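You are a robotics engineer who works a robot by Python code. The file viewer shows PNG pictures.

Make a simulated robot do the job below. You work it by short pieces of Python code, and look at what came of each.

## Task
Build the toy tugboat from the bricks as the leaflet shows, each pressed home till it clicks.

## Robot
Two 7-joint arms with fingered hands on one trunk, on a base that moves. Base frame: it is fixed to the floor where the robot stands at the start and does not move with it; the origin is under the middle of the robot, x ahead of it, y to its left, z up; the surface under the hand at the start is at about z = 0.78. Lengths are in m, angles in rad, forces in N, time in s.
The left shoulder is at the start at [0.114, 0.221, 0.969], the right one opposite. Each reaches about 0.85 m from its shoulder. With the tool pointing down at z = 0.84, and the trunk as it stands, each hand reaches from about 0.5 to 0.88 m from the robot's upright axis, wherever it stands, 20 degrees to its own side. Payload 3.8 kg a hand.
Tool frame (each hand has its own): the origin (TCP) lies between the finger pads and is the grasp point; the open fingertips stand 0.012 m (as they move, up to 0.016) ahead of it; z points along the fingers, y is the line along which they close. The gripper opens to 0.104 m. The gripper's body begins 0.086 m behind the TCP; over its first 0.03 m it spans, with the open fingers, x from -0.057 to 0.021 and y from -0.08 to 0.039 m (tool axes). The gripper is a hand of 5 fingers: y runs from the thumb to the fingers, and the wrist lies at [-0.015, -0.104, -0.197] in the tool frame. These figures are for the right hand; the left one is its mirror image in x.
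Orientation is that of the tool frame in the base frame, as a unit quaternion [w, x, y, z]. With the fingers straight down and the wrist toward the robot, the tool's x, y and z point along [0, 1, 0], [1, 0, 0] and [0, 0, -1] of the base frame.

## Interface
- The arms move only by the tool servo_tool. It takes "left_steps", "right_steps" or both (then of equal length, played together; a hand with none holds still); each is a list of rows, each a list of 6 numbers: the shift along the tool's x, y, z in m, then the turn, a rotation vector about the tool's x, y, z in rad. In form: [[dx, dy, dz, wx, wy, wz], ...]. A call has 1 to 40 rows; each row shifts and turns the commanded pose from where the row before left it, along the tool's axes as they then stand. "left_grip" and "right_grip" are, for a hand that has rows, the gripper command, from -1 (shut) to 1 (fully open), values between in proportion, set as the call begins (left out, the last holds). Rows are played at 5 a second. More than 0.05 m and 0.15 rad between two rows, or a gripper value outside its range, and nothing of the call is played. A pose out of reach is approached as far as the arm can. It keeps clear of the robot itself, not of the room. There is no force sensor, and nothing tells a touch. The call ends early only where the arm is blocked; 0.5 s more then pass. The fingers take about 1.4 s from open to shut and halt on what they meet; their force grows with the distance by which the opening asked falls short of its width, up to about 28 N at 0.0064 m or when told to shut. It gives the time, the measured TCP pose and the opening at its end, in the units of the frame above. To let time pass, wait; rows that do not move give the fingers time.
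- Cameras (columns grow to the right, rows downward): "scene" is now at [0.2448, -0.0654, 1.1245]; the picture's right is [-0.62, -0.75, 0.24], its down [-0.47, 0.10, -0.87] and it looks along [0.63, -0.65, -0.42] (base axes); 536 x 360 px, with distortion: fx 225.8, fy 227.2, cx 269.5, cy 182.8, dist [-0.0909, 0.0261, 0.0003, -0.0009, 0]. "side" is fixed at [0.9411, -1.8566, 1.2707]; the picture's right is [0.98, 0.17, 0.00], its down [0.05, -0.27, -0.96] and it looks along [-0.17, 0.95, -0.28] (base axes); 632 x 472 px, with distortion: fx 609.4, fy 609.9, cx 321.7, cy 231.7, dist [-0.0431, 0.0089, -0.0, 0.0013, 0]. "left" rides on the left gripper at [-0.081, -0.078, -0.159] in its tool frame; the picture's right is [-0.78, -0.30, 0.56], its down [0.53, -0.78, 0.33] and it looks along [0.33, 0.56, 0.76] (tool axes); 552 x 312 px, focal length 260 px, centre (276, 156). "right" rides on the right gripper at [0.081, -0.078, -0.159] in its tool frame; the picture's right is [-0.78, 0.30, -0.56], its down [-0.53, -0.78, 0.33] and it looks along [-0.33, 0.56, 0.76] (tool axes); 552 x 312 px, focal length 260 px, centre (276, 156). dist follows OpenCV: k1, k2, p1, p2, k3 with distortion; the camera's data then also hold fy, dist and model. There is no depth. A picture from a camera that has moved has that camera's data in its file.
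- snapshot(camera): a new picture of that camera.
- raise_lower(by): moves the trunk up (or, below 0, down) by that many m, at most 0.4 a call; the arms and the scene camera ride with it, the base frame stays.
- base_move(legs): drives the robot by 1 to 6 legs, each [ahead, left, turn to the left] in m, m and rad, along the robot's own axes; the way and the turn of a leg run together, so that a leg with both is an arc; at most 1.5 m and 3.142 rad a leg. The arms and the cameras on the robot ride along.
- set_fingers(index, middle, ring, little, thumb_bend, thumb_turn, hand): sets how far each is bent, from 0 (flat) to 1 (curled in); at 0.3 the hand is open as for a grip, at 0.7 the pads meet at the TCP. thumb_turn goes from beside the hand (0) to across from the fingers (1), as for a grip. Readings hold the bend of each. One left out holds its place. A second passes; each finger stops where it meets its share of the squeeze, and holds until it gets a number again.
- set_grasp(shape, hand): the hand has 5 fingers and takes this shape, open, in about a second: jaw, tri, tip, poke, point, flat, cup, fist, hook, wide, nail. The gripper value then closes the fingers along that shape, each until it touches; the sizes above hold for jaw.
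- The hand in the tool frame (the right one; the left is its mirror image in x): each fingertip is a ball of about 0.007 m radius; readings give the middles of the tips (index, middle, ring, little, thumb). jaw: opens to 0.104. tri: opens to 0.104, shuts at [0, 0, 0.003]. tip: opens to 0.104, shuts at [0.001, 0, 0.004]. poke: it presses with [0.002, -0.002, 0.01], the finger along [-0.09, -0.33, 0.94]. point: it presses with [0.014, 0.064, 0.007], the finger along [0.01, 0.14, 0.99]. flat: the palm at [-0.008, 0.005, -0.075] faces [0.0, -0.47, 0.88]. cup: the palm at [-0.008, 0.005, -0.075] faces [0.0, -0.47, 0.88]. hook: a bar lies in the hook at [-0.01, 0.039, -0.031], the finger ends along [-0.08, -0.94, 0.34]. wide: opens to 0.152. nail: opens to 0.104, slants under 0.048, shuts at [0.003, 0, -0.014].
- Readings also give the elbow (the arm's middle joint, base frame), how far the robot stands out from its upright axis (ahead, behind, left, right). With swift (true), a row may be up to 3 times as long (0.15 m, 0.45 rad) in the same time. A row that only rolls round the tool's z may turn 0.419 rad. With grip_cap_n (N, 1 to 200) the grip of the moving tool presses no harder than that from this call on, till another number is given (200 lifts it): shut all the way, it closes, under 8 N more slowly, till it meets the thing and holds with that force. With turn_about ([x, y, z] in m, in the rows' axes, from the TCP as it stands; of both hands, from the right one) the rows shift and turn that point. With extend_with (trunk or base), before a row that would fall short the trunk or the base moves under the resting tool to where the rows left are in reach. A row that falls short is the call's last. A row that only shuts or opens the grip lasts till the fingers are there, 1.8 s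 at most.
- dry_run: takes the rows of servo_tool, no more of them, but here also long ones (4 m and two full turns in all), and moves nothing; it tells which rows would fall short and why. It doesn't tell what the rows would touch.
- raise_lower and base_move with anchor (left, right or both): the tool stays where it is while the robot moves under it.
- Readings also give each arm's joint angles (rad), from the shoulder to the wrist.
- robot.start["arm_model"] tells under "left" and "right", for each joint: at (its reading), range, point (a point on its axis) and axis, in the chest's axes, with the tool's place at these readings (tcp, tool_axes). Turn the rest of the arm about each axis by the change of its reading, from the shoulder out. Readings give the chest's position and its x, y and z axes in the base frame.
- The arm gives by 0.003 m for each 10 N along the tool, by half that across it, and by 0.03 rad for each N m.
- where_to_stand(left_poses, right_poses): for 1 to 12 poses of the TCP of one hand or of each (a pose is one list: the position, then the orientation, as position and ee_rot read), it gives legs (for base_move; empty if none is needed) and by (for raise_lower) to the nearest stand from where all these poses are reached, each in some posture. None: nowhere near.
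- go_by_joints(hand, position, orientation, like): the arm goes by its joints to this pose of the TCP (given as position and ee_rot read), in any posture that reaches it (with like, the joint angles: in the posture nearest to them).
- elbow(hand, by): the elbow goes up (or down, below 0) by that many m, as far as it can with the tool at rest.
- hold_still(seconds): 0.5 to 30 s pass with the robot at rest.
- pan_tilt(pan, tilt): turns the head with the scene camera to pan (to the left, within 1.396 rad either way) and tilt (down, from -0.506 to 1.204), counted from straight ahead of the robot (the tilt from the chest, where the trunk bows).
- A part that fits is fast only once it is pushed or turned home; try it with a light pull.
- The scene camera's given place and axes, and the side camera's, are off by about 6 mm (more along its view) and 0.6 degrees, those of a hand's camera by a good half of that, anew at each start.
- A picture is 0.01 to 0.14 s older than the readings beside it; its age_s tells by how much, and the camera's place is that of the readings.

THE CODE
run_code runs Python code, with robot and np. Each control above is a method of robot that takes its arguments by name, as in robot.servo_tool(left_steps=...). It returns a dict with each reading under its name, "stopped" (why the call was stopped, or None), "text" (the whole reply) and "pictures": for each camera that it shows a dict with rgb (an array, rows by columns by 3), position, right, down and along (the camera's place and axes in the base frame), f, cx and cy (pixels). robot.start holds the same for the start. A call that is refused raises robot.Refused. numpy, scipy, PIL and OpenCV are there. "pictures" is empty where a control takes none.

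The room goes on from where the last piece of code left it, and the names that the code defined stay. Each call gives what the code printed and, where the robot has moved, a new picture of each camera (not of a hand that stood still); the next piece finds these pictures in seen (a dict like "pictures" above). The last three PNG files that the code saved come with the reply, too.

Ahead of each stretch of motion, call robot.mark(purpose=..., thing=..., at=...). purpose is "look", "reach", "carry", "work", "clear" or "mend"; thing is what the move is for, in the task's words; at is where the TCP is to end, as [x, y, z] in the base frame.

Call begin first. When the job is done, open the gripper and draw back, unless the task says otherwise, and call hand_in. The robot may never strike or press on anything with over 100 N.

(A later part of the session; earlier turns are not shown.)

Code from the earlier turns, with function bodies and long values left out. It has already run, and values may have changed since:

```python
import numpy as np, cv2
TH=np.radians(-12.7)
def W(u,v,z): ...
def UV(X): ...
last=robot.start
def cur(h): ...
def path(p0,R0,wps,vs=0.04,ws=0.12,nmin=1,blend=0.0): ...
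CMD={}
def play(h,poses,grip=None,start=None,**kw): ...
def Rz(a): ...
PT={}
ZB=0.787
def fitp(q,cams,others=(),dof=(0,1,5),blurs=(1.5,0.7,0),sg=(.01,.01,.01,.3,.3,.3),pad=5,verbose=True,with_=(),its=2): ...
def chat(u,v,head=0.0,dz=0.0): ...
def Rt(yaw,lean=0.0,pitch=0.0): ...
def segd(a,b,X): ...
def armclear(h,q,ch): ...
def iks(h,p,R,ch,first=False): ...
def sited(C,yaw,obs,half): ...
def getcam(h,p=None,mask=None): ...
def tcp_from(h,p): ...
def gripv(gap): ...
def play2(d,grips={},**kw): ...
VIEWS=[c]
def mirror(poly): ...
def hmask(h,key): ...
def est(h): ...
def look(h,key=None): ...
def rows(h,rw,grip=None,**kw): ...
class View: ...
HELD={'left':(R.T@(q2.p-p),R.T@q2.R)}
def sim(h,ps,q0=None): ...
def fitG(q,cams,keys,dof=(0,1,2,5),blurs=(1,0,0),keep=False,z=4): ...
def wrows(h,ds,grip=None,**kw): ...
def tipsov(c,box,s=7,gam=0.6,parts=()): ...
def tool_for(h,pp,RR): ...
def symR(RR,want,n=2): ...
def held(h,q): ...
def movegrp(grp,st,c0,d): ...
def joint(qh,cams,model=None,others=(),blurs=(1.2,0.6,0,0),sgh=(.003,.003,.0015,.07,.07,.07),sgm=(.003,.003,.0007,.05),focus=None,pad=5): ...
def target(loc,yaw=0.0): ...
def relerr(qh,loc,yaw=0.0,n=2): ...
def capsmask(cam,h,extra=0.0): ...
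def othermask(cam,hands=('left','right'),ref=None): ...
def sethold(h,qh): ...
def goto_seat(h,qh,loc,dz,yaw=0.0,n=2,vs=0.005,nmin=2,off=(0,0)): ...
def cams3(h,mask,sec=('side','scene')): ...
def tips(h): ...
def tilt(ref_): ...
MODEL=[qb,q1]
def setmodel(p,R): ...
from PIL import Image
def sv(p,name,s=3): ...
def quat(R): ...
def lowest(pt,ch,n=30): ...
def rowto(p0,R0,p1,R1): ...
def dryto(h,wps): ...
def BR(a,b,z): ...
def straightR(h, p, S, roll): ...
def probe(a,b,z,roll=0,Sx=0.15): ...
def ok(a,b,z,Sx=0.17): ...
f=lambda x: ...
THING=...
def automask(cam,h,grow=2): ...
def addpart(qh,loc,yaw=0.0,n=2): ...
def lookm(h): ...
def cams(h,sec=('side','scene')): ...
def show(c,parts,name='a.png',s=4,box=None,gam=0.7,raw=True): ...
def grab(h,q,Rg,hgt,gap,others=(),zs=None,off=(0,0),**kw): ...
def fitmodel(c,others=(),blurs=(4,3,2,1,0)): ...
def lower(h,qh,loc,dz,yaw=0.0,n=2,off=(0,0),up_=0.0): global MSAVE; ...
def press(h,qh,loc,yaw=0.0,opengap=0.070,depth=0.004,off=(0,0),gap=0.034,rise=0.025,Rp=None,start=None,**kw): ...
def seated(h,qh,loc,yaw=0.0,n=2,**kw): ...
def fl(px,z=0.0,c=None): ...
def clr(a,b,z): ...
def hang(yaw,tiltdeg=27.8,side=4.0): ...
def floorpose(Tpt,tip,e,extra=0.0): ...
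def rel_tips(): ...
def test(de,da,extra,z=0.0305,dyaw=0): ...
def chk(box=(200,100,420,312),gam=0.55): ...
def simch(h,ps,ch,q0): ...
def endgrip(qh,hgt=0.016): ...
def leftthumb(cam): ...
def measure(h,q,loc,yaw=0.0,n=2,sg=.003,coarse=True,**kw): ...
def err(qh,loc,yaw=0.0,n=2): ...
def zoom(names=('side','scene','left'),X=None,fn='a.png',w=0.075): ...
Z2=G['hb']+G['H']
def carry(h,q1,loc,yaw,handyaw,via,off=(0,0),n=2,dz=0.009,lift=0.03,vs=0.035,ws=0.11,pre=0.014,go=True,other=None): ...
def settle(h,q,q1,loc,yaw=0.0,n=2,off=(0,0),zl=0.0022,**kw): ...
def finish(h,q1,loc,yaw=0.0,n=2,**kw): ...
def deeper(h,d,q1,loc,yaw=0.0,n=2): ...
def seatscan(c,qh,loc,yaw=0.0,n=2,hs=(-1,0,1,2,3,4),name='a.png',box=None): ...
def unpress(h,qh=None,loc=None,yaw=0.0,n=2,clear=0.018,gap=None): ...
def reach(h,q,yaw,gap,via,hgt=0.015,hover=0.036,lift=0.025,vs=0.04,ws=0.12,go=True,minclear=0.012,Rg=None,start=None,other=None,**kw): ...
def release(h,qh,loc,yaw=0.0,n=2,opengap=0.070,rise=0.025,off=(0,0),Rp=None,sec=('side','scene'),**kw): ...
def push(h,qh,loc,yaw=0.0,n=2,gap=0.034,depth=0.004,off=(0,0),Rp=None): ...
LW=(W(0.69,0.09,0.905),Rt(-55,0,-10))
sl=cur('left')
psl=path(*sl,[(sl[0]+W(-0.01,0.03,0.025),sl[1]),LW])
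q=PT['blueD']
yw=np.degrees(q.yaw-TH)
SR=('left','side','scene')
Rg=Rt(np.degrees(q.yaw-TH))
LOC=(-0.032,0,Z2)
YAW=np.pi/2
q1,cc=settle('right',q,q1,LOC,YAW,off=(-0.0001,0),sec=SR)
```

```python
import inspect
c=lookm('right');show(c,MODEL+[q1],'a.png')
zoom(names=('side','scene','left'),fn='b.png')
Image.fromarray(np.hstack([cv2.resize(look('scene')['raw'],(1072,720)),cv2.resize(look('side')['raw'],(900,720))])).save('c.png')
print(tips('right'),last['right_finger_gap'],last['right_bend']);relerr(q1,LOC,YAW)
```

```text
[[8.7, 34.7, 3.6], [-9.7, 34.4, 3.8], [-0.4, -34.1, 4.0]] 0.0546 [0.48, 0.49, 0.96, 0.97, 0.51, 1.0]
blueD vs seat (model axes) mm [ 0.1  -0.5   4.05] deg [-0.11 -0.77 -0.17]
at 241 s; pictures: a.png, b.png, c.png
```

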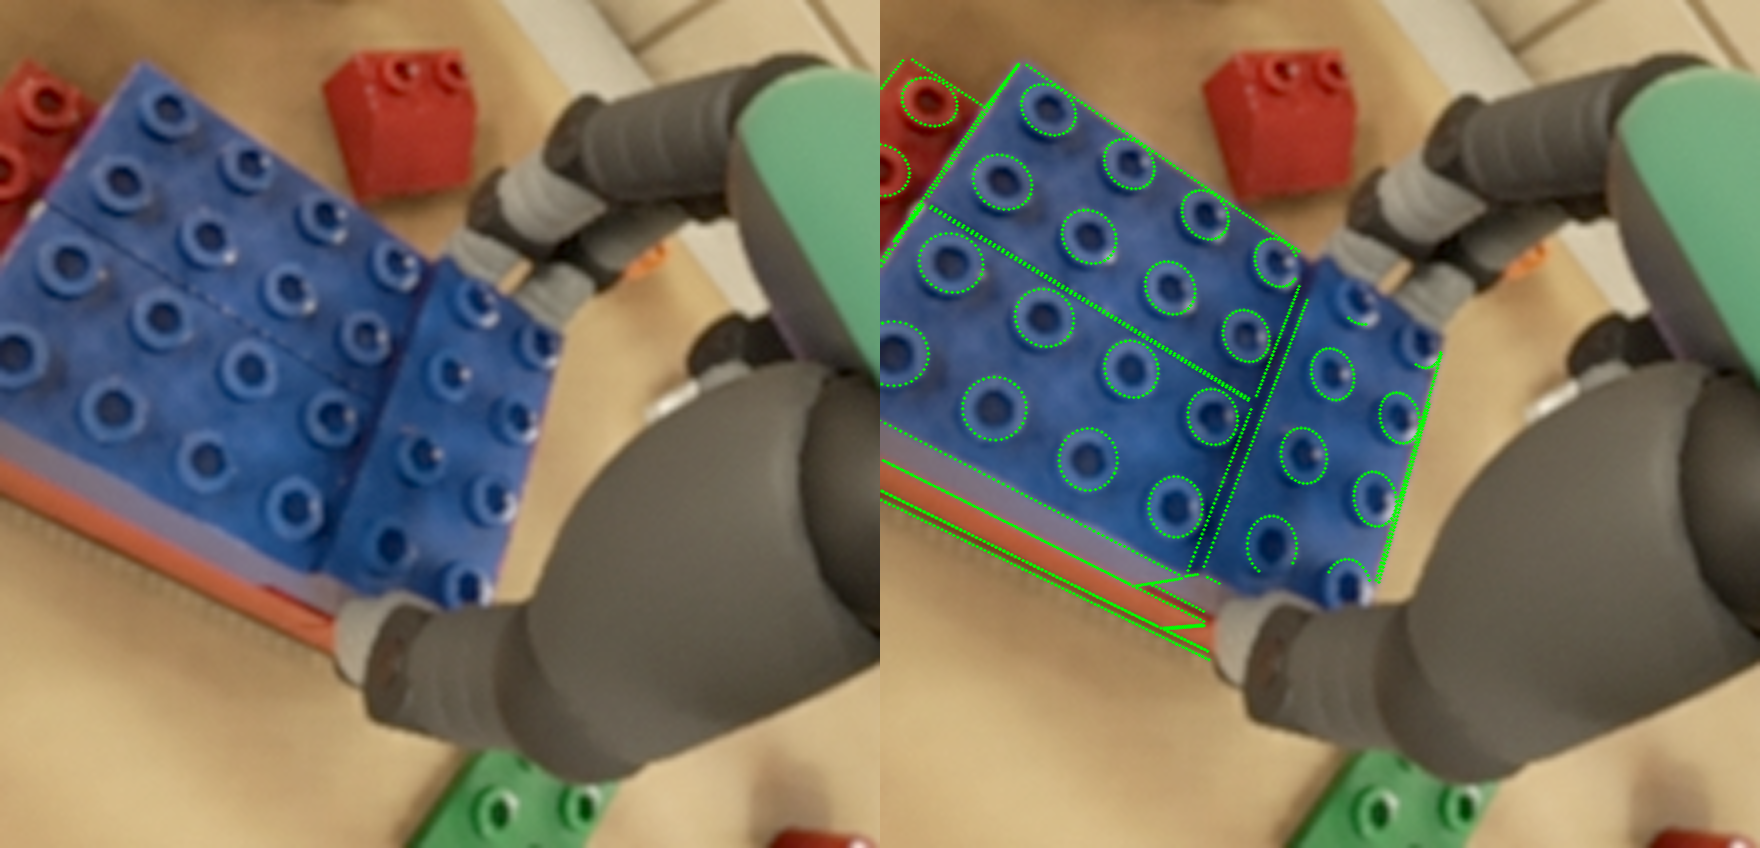

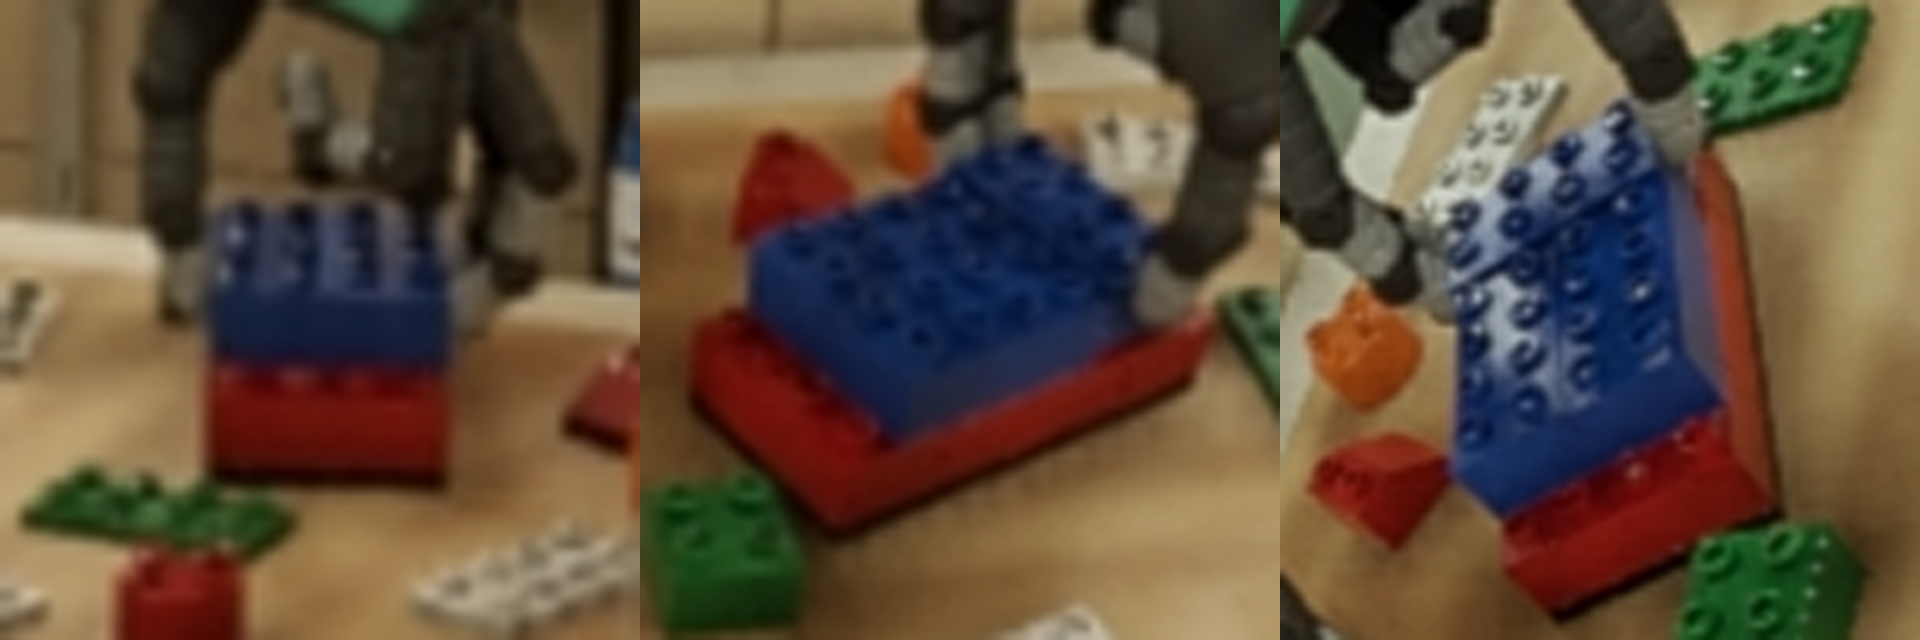

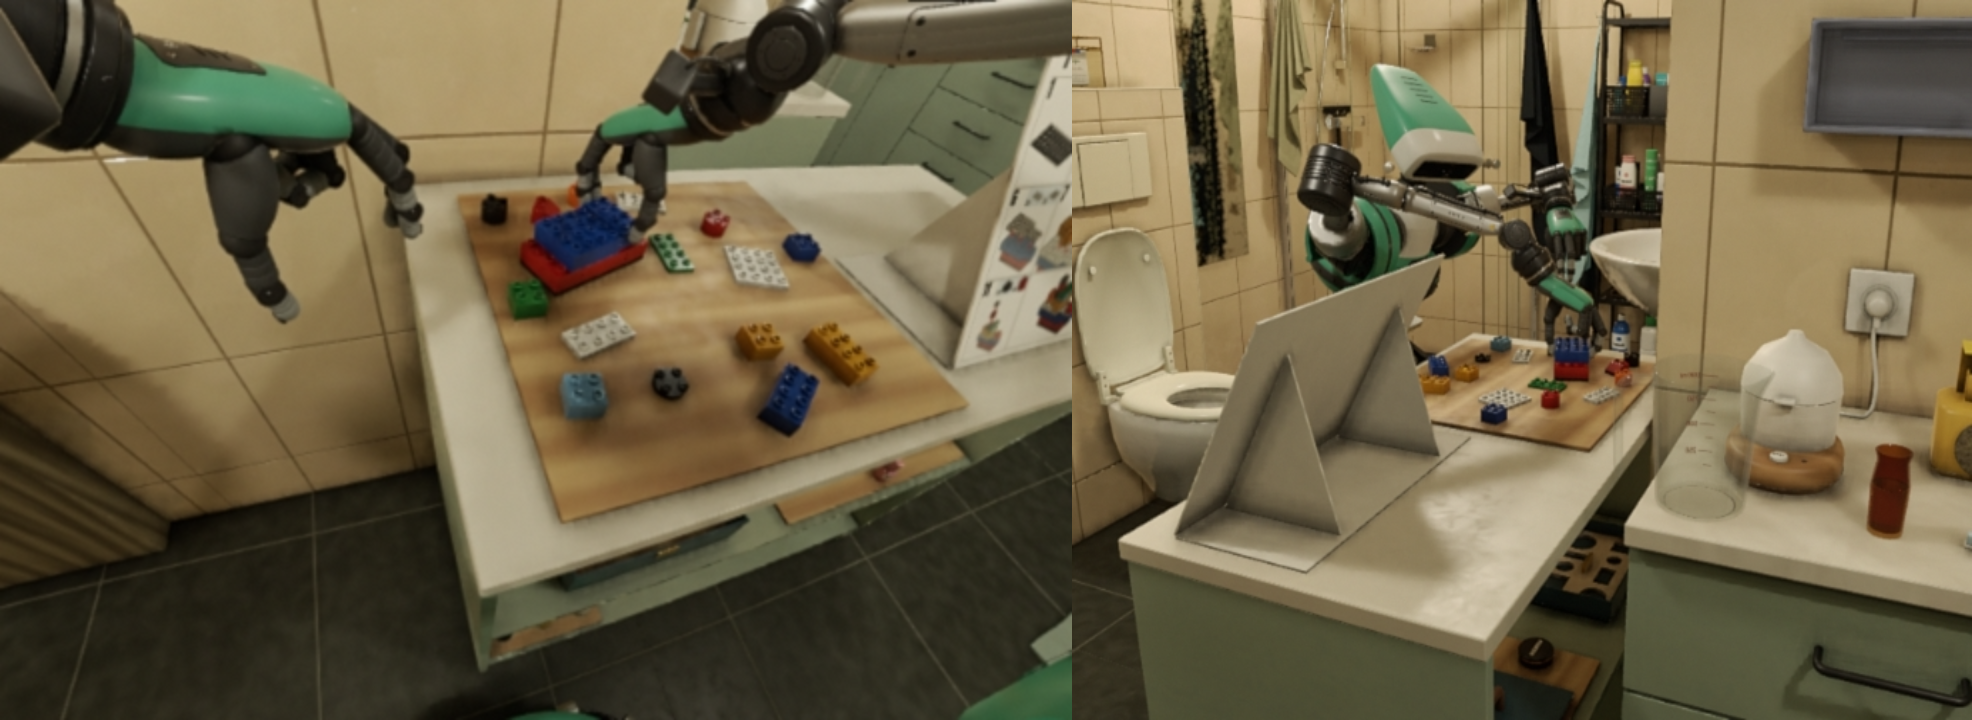

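```python
h='right';st=est(h);print(UV(st[0]),UV(CMD[h][0]),np.round(HELD[h][0]*1e3,1))
robot.mark(purpose='work',thing=THING['blueD'],at=[float(x) for x in st[0]-[0,0,0.004]])
play(h,[(st[0]-[0,0,d],st[1]) for d in (0.001,0.004,0.008,0.012,0.012)],gripv(0.048),start=st)
print('lag',(est(h)[0][2]-CMD[h][0][2])*1e3,tips(h))
c=lookm(h);seatscan(c,q1,LOC,YAW);zoom(names=('side','scene','left'),fn='b.png')
```

```text
[ 0.814  -0.1664  0.8339] [ 0.8132 -0.1665  0.833 ] [ 1.3 -1.  16. ]
right at [ 0.8138 -0.1638  0.8264] err mm [-0.1  2.6  4.5] deg [ 0.24 -0.31 -0.04] gap 0.051 t 243.1
lag 3.336797112416301 [[8.7, 34.7, 3.6], [-9.7, 34.4, 3.8], [0.4, -32.6, 3.0]]
seat scan [(-1, 0.639), (0, 0.637), (1, 0.633), (2, 0.632), (3, 0.629), (4, 0.63)]
at 243 s; pictures: scene, right, side, a.png, b.png
```

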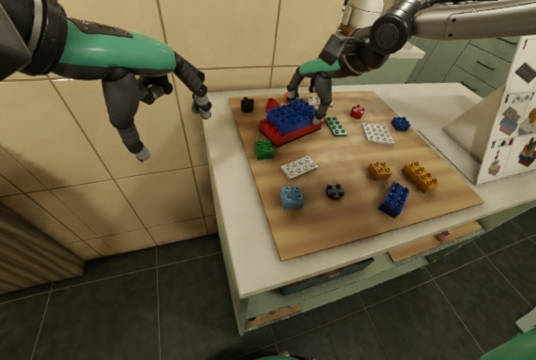

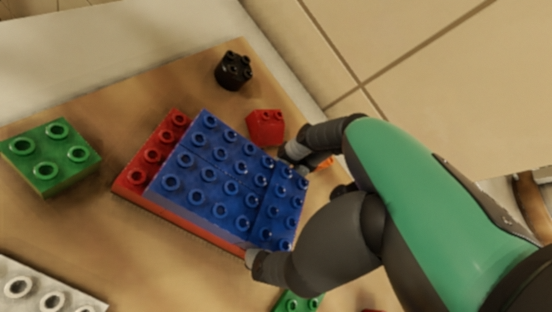

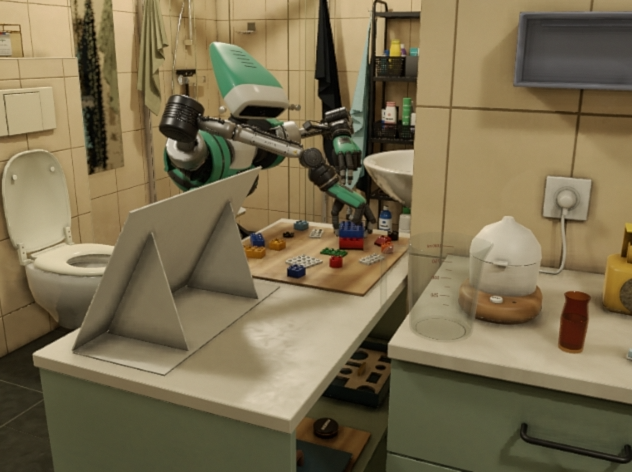

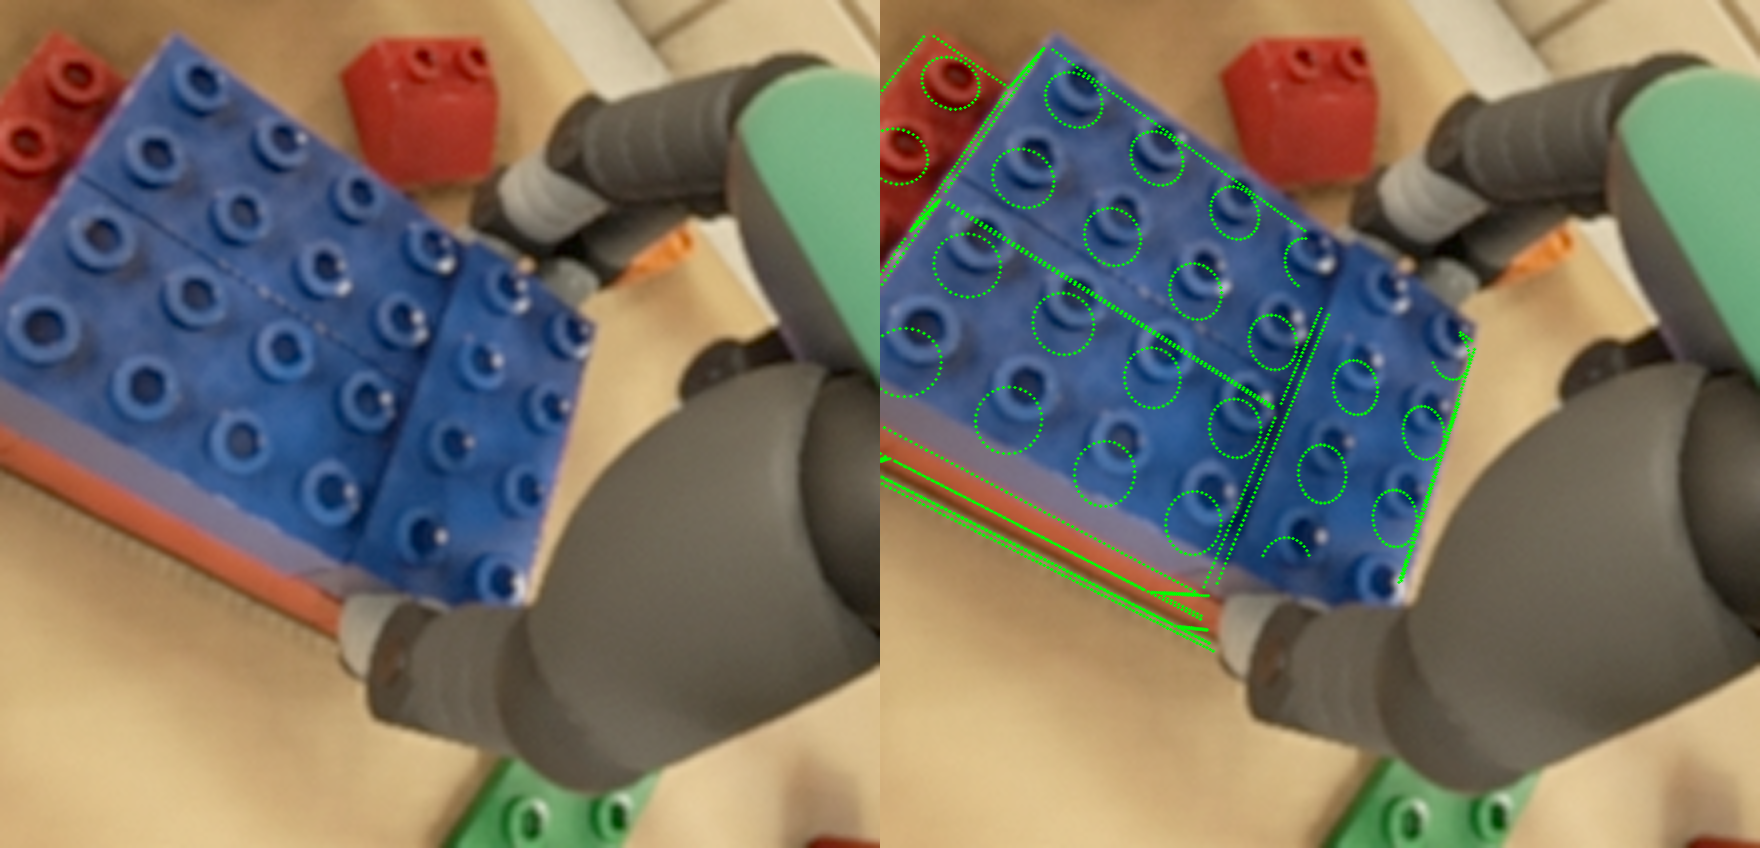

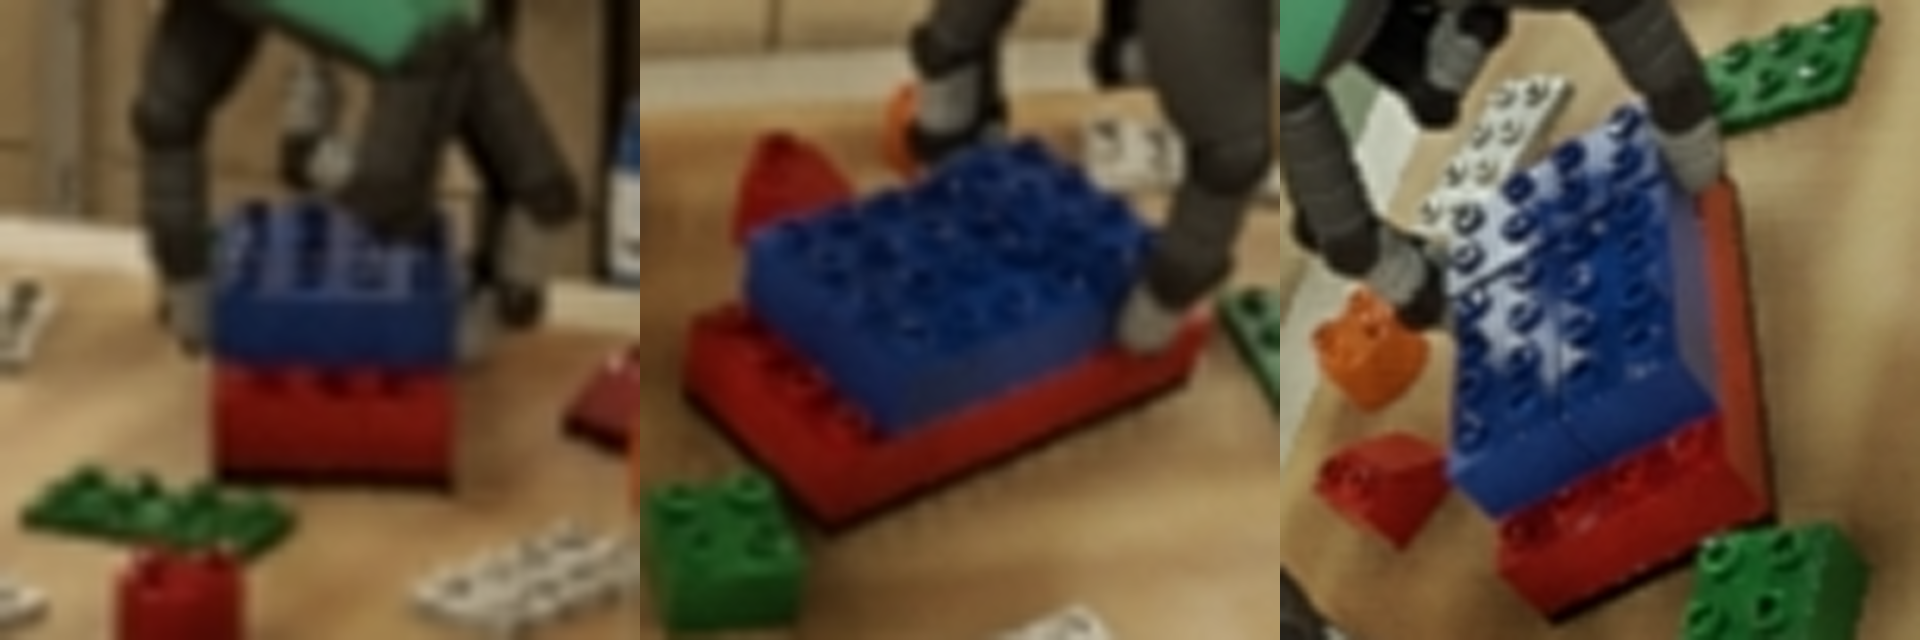

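```python
qq=q1.copy();tp,TR=target(LOC,YAW);qq.p=tp+[0,0,0.003];qq.R=symR(TR,q1.R,2)
best=None;keep=(MODEL[0].p.copy(),MODEL[0].R.copy())
for du in (0,0.003):
  for dv in (0,0.003):
    setmodel(keep[0]+W(du,dv,0),keep[1]);tp,TR=target(LOC,YAW);qq.p=tp+[0,0,0.003];qq.R=symR(TR,q1.R,2)
    vs=fitp(MODEL[0],c,with_=MODEL[1:]+[qq],blurs=(3,2,1.2,0.5,0),its=3)
    if best is None or vs[0].cost<best[0]: best=(vs[0].cost,MODEL[0].p.copy(),MODEL[0].R.copy())
setmodel(*best[1:]);seatscan(c,q1,LOC,YAW,hs=(0,1,2,3,4,5))
```

```text
base uv [ 0.8001 -0.1354  0.7882] yaw 109.04 | moved mm [-1.38  0.43  0.  ] deg [ 0.   0.  -0.7] | sd [0.02 0.02 0.04] cost [0.62]
base uv [ 0.8044 -0.134   0.7882] yaw 109.01 | moved mm [ 2.86 -1.15  0.  ] deg [ 0.    0.   -0.73] | sd [0.01 0.01 0.01] cost [0.31]
base uv [ 0.8044 -0.134   0.7882] yaw 109.01 | moved mm [-0.14  1.85  0.  ] deg [ 0.    0.   -0.73] | sd [0.01 0.01 0.01] cost [0.31]
base uv [ 0.8044 -0.134   0.7882] yaw 109.01 | moved mm [-0.14 -1.15  0.  ] deg [ 0.    0.   -0.73] | sd [0.01 0.01 0.01] cost [0.31]
seat scan [(0, 0.331), (1, 0.326), (2, 0.303), (3, 0.295), (4, 0.31), (5, 0.341)]
at 243 s; pictures: a.png
```

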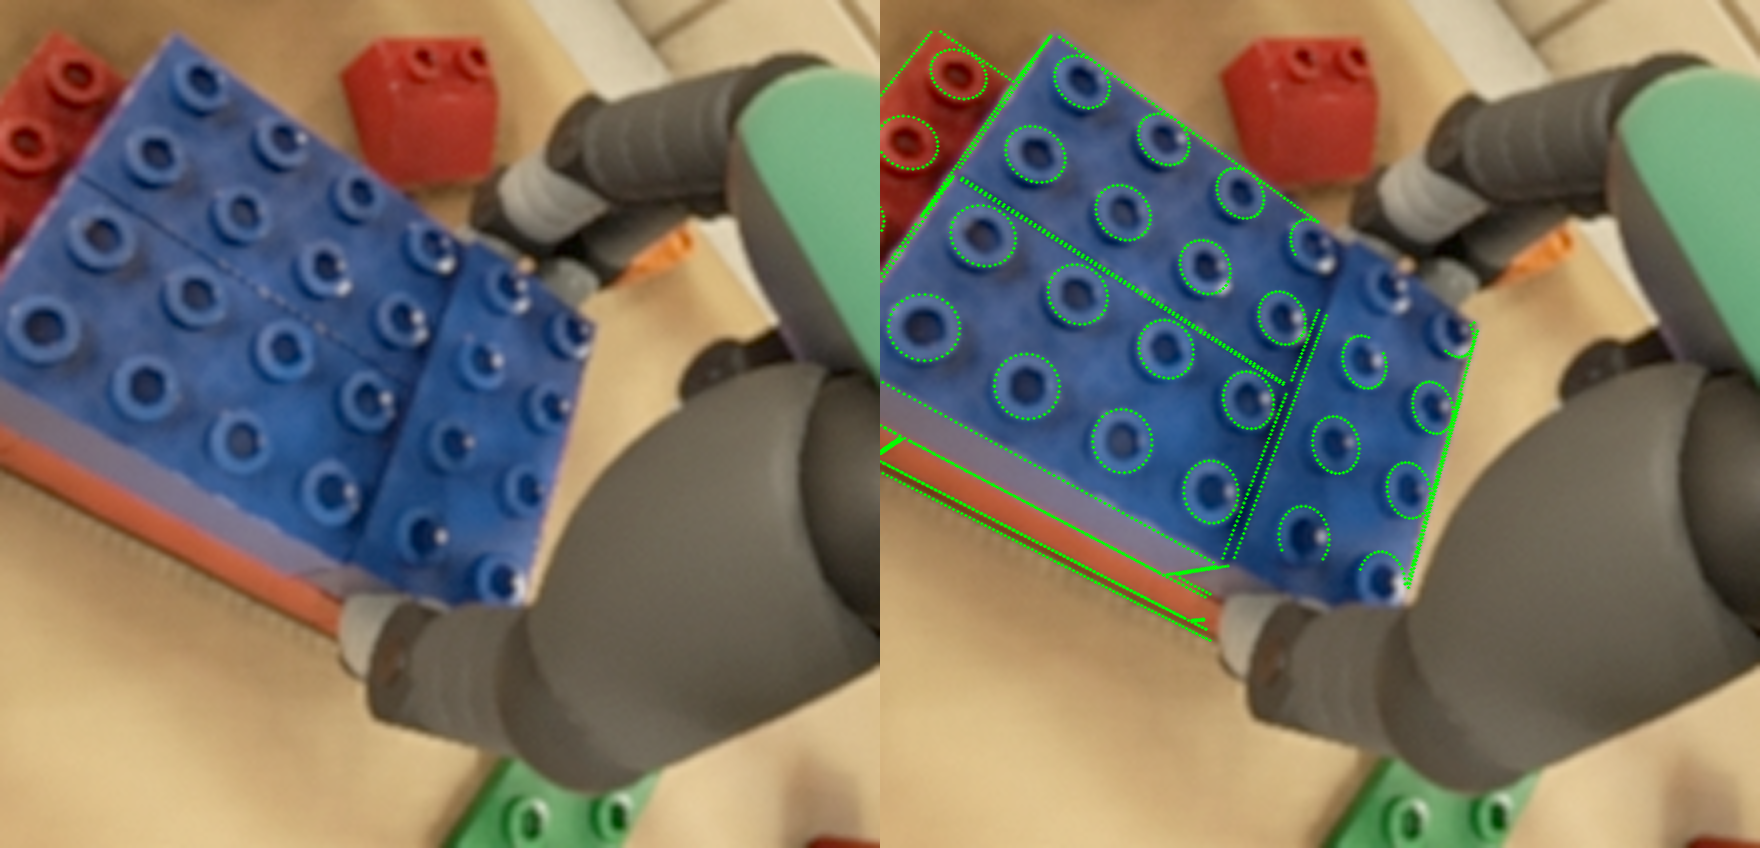

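```python
setmodel(np.r_[MODEL[0].p[:2],ZB],Rz(MODEL[0].yaw))
tp,TR=target(LOC,YAW);q1.p=tp+[0,0,0.003];q1.R=symR(TR,q1.R,2)
cc=release('right',q1,LOC,YAW,2,opengap=0.070,sec=('left','side','scene'))
```

```text
right at [ 0.8143 -0.1658  0.8532] err mm [-0.5 -1.6 -3.6] deg [-0.29  0.42  0.15] gap 0.0705 t 245.2
model [ 0.8028 -0.1355  0.7876] 108.75 moved [-1.57 -1.56  0.59] -0.26 | held moved [-1.67 -1.65  0.41] [-0.26 -0.28 -0.17] sd [0.03 0.04 0.06] [0.1  0.06 0.05] cams [ 4.8  2.8 -1.  -0.5 -3.9  2.8] [0.38, 0.89, 0.64, 0.34]
blueD vs seat (model axes) mm [-0.12 -0.05  2.82] deg [-0.18  0.33  0.09]
at 245 s; pictures: scene, right, side, a.png
```

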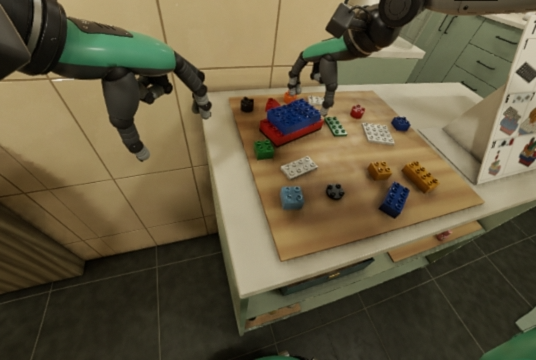

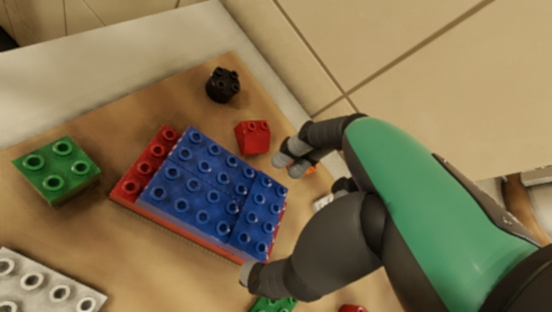

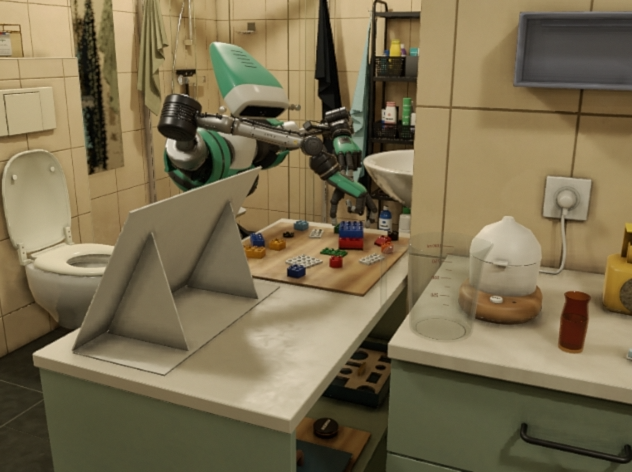

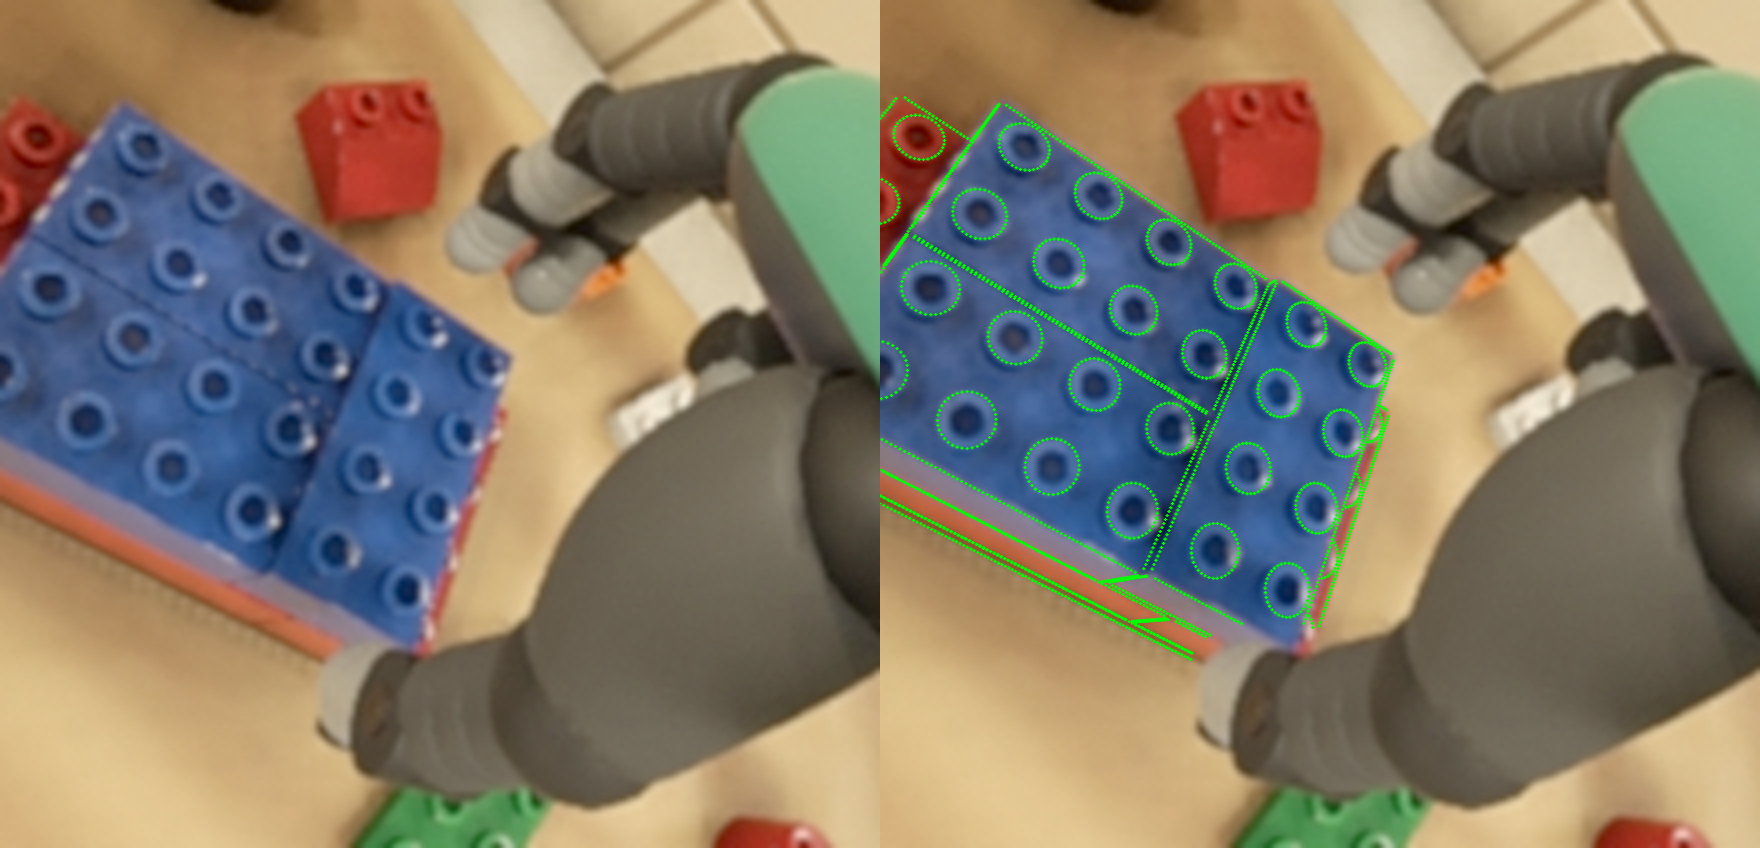

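```python
c=push('right',q1,LOC,YAW,2,gap=0.034,depth=-0.005)
```

```text
right at [ 0.8154 -0.1654  0.8504] err mm [ 2.3  0.4 13.6] deg [ 0.3  -0.92 -0.01] gap 0.0315 t 248.4
pressed: TCP over seated top 18.5 mm, lag 13.5 [[9.3, 22.0, 4.8], [-9.3, 22.6, 4.6], [-0.2, -24.9, 3.0]]
seat scan [(-1, 0.368), (0, 0.352), (1, 0.335), (2, 0.331), (3, 0.342), (4, 0.351)]
at 248 s; pictures: scene, right, side, a.png
```

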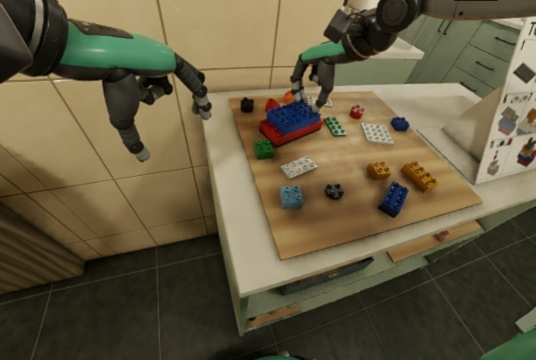

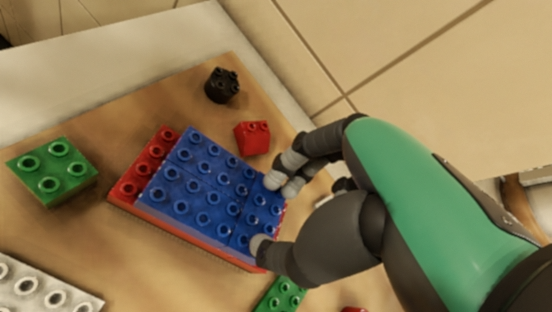

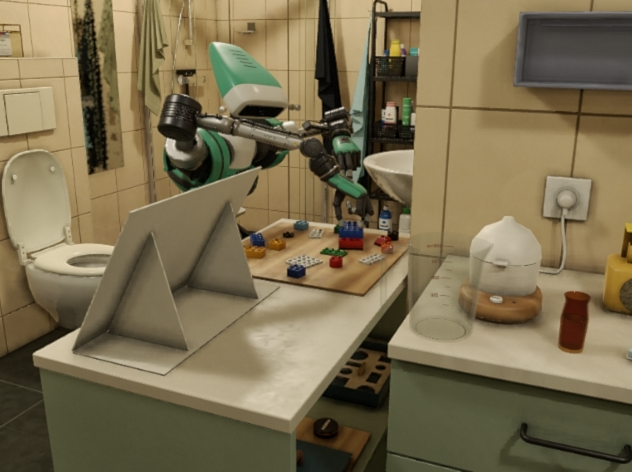

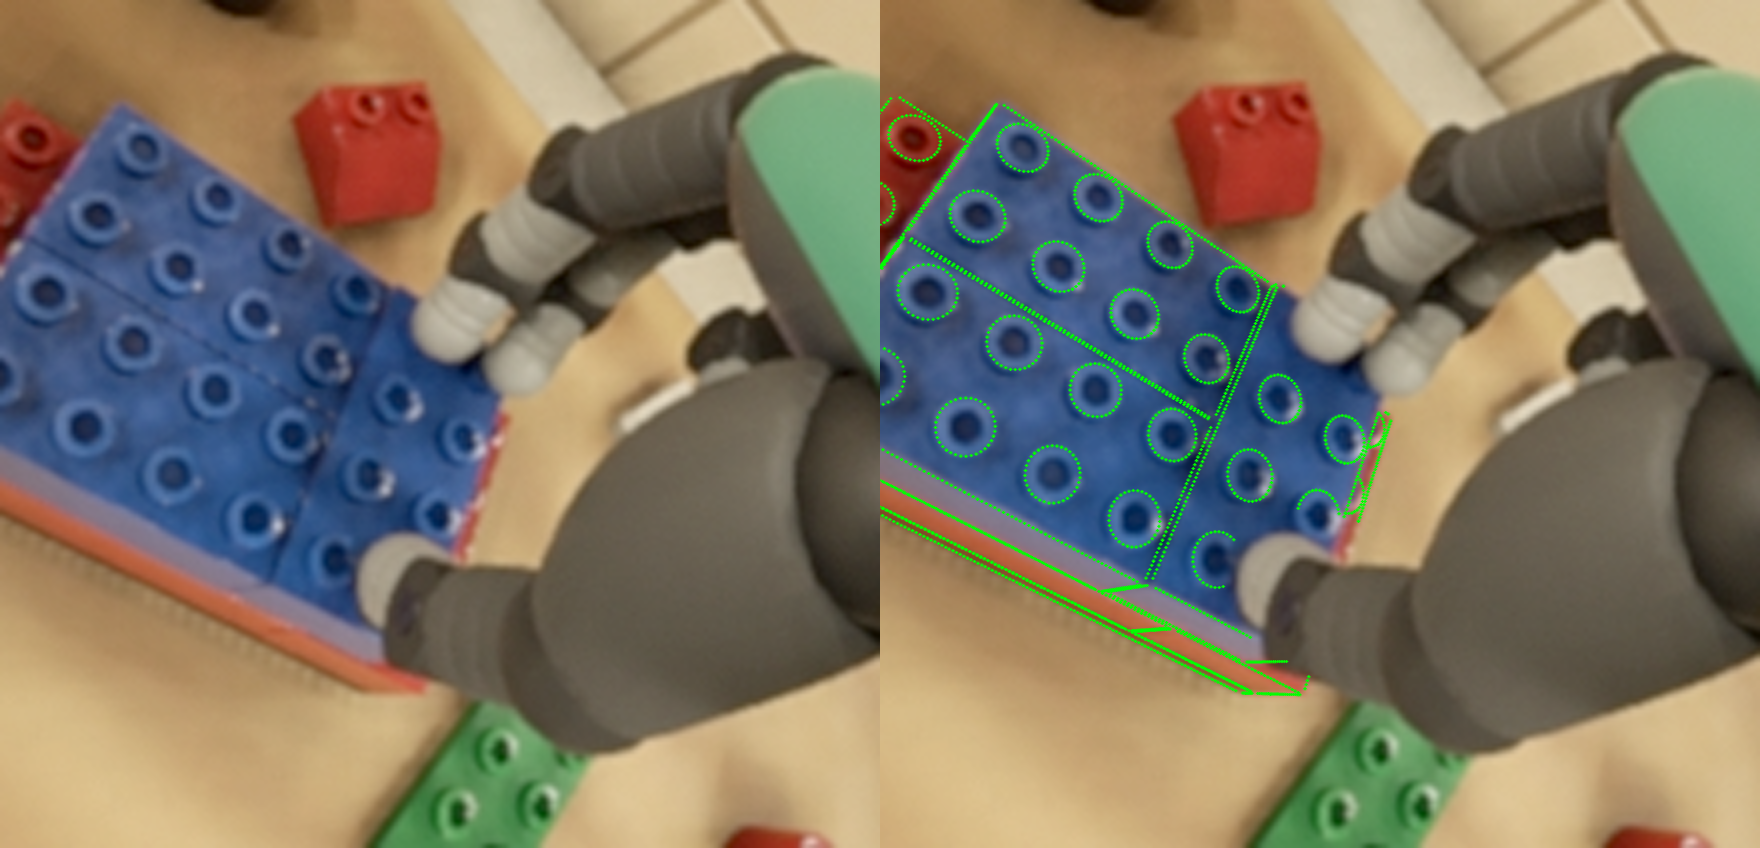

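```python
c=deeper('right',0.005,q1,LOC,YAW,2)
```

```text
right at [ 0.816  -0.1648  0.8477] err mm [ 2.9  1.  15.9] deg [ 0.18 -1.38  0.24] gap 0.0384 t 249.5
TCP over seated top 15.3 mm, lag 15.3 [[9.6, 25.2, 4.2], [-9.3, 25.4, 3.6], [0.5, -25.9, 1.9]]
seat scan [(-1, 0.362), (0, 0.349), (1, 0.355), (2, 0.367), (3, 0.369), (4, 0.37)]
at 250 s; pictures: scene, right, side, a.png
```

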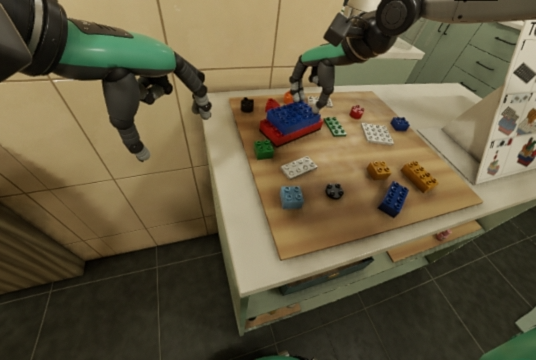

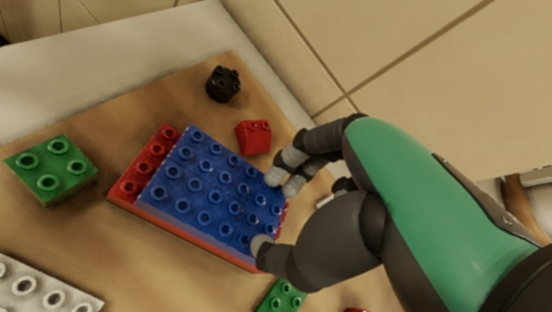

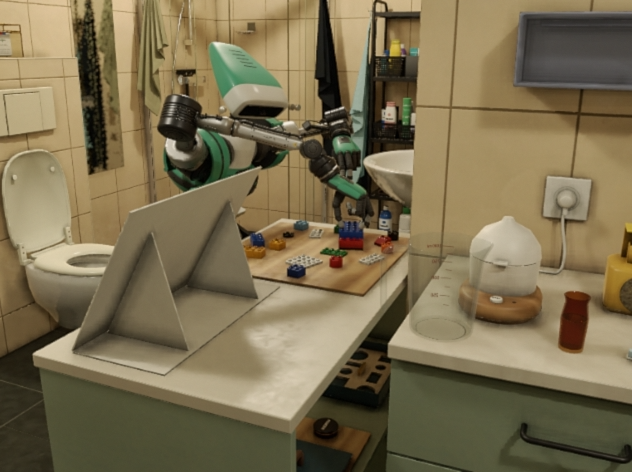

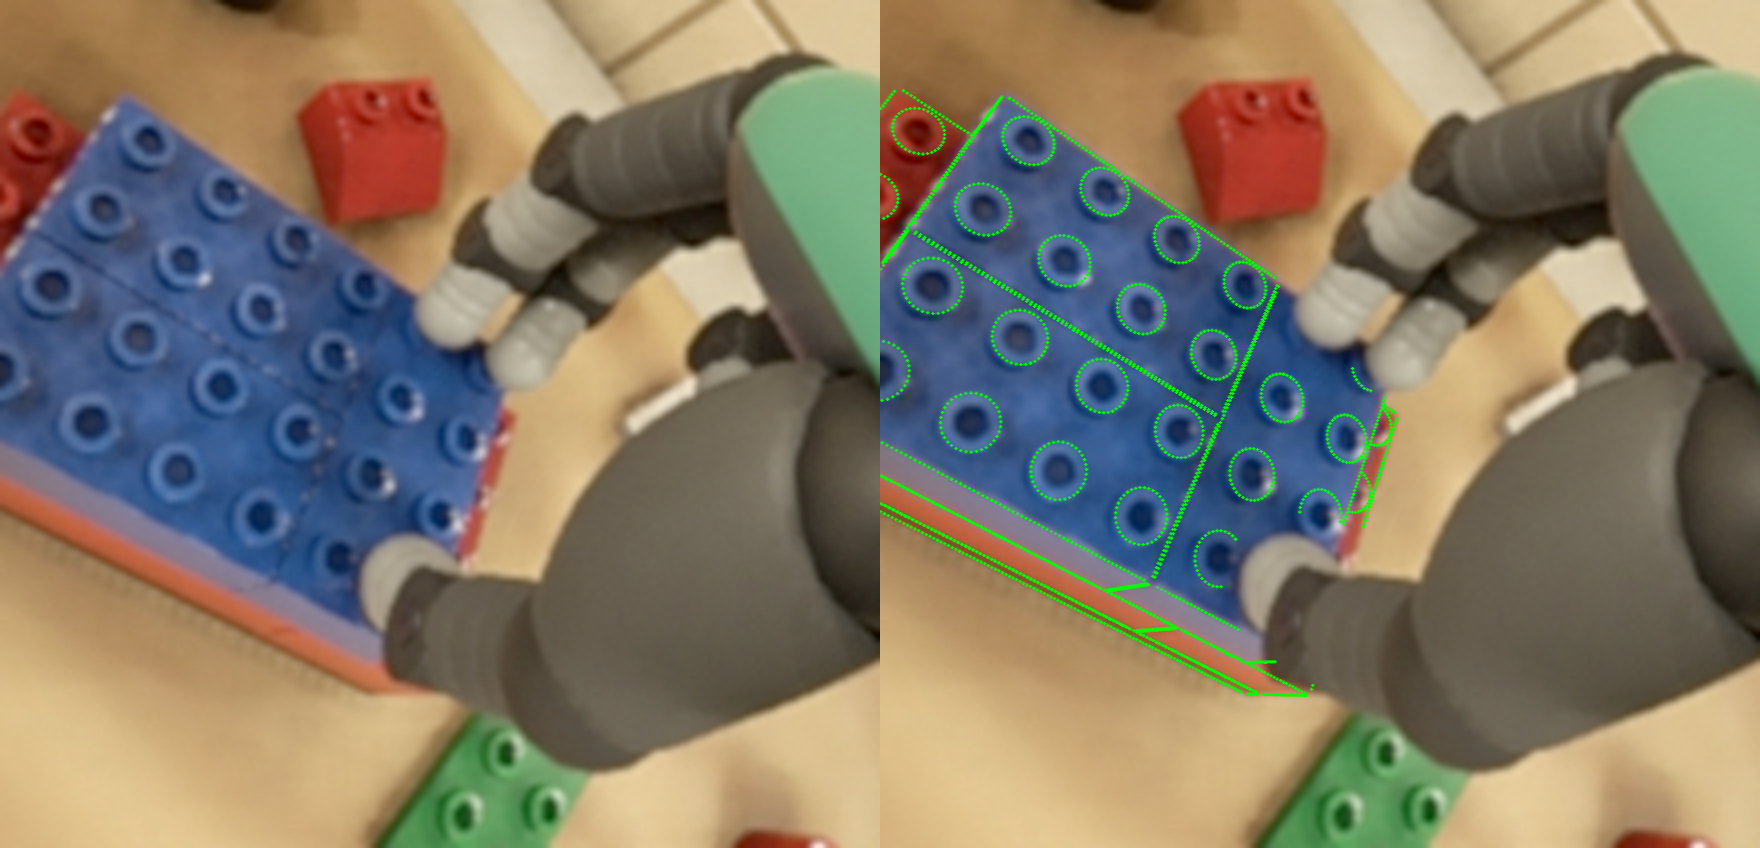

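```python
c=unpress('right',q1,LOC,YAW,2)
```

```text
right at [ 0.8144 -0.1662  0.8659] err mm [ 1.3 -0.4  0.8] deg [ 0.02 -0.25  0.15] gap 0.0359 t 251.1
[[8.5, 26.1, 4.1], [-9.4, 26.0, 4.0], [0.1, -26.2, 2.8]]
base uv [ 0.8004 -0.1371  0.787 ] yaw 108.44 | moved mm [-2.37 -1.63  0.  ] deg [ 0.   0.  -0.3] | sd [0.01 0.01 0.02] cost [0.45]
seat scan [(-1, 0.398), (0, 0.382), (1, 0.392), (2, 0.417), (3, 0.437), (4, 0.44)]
at 251 s; pictures: scene, right, side, a.png, b.png
```

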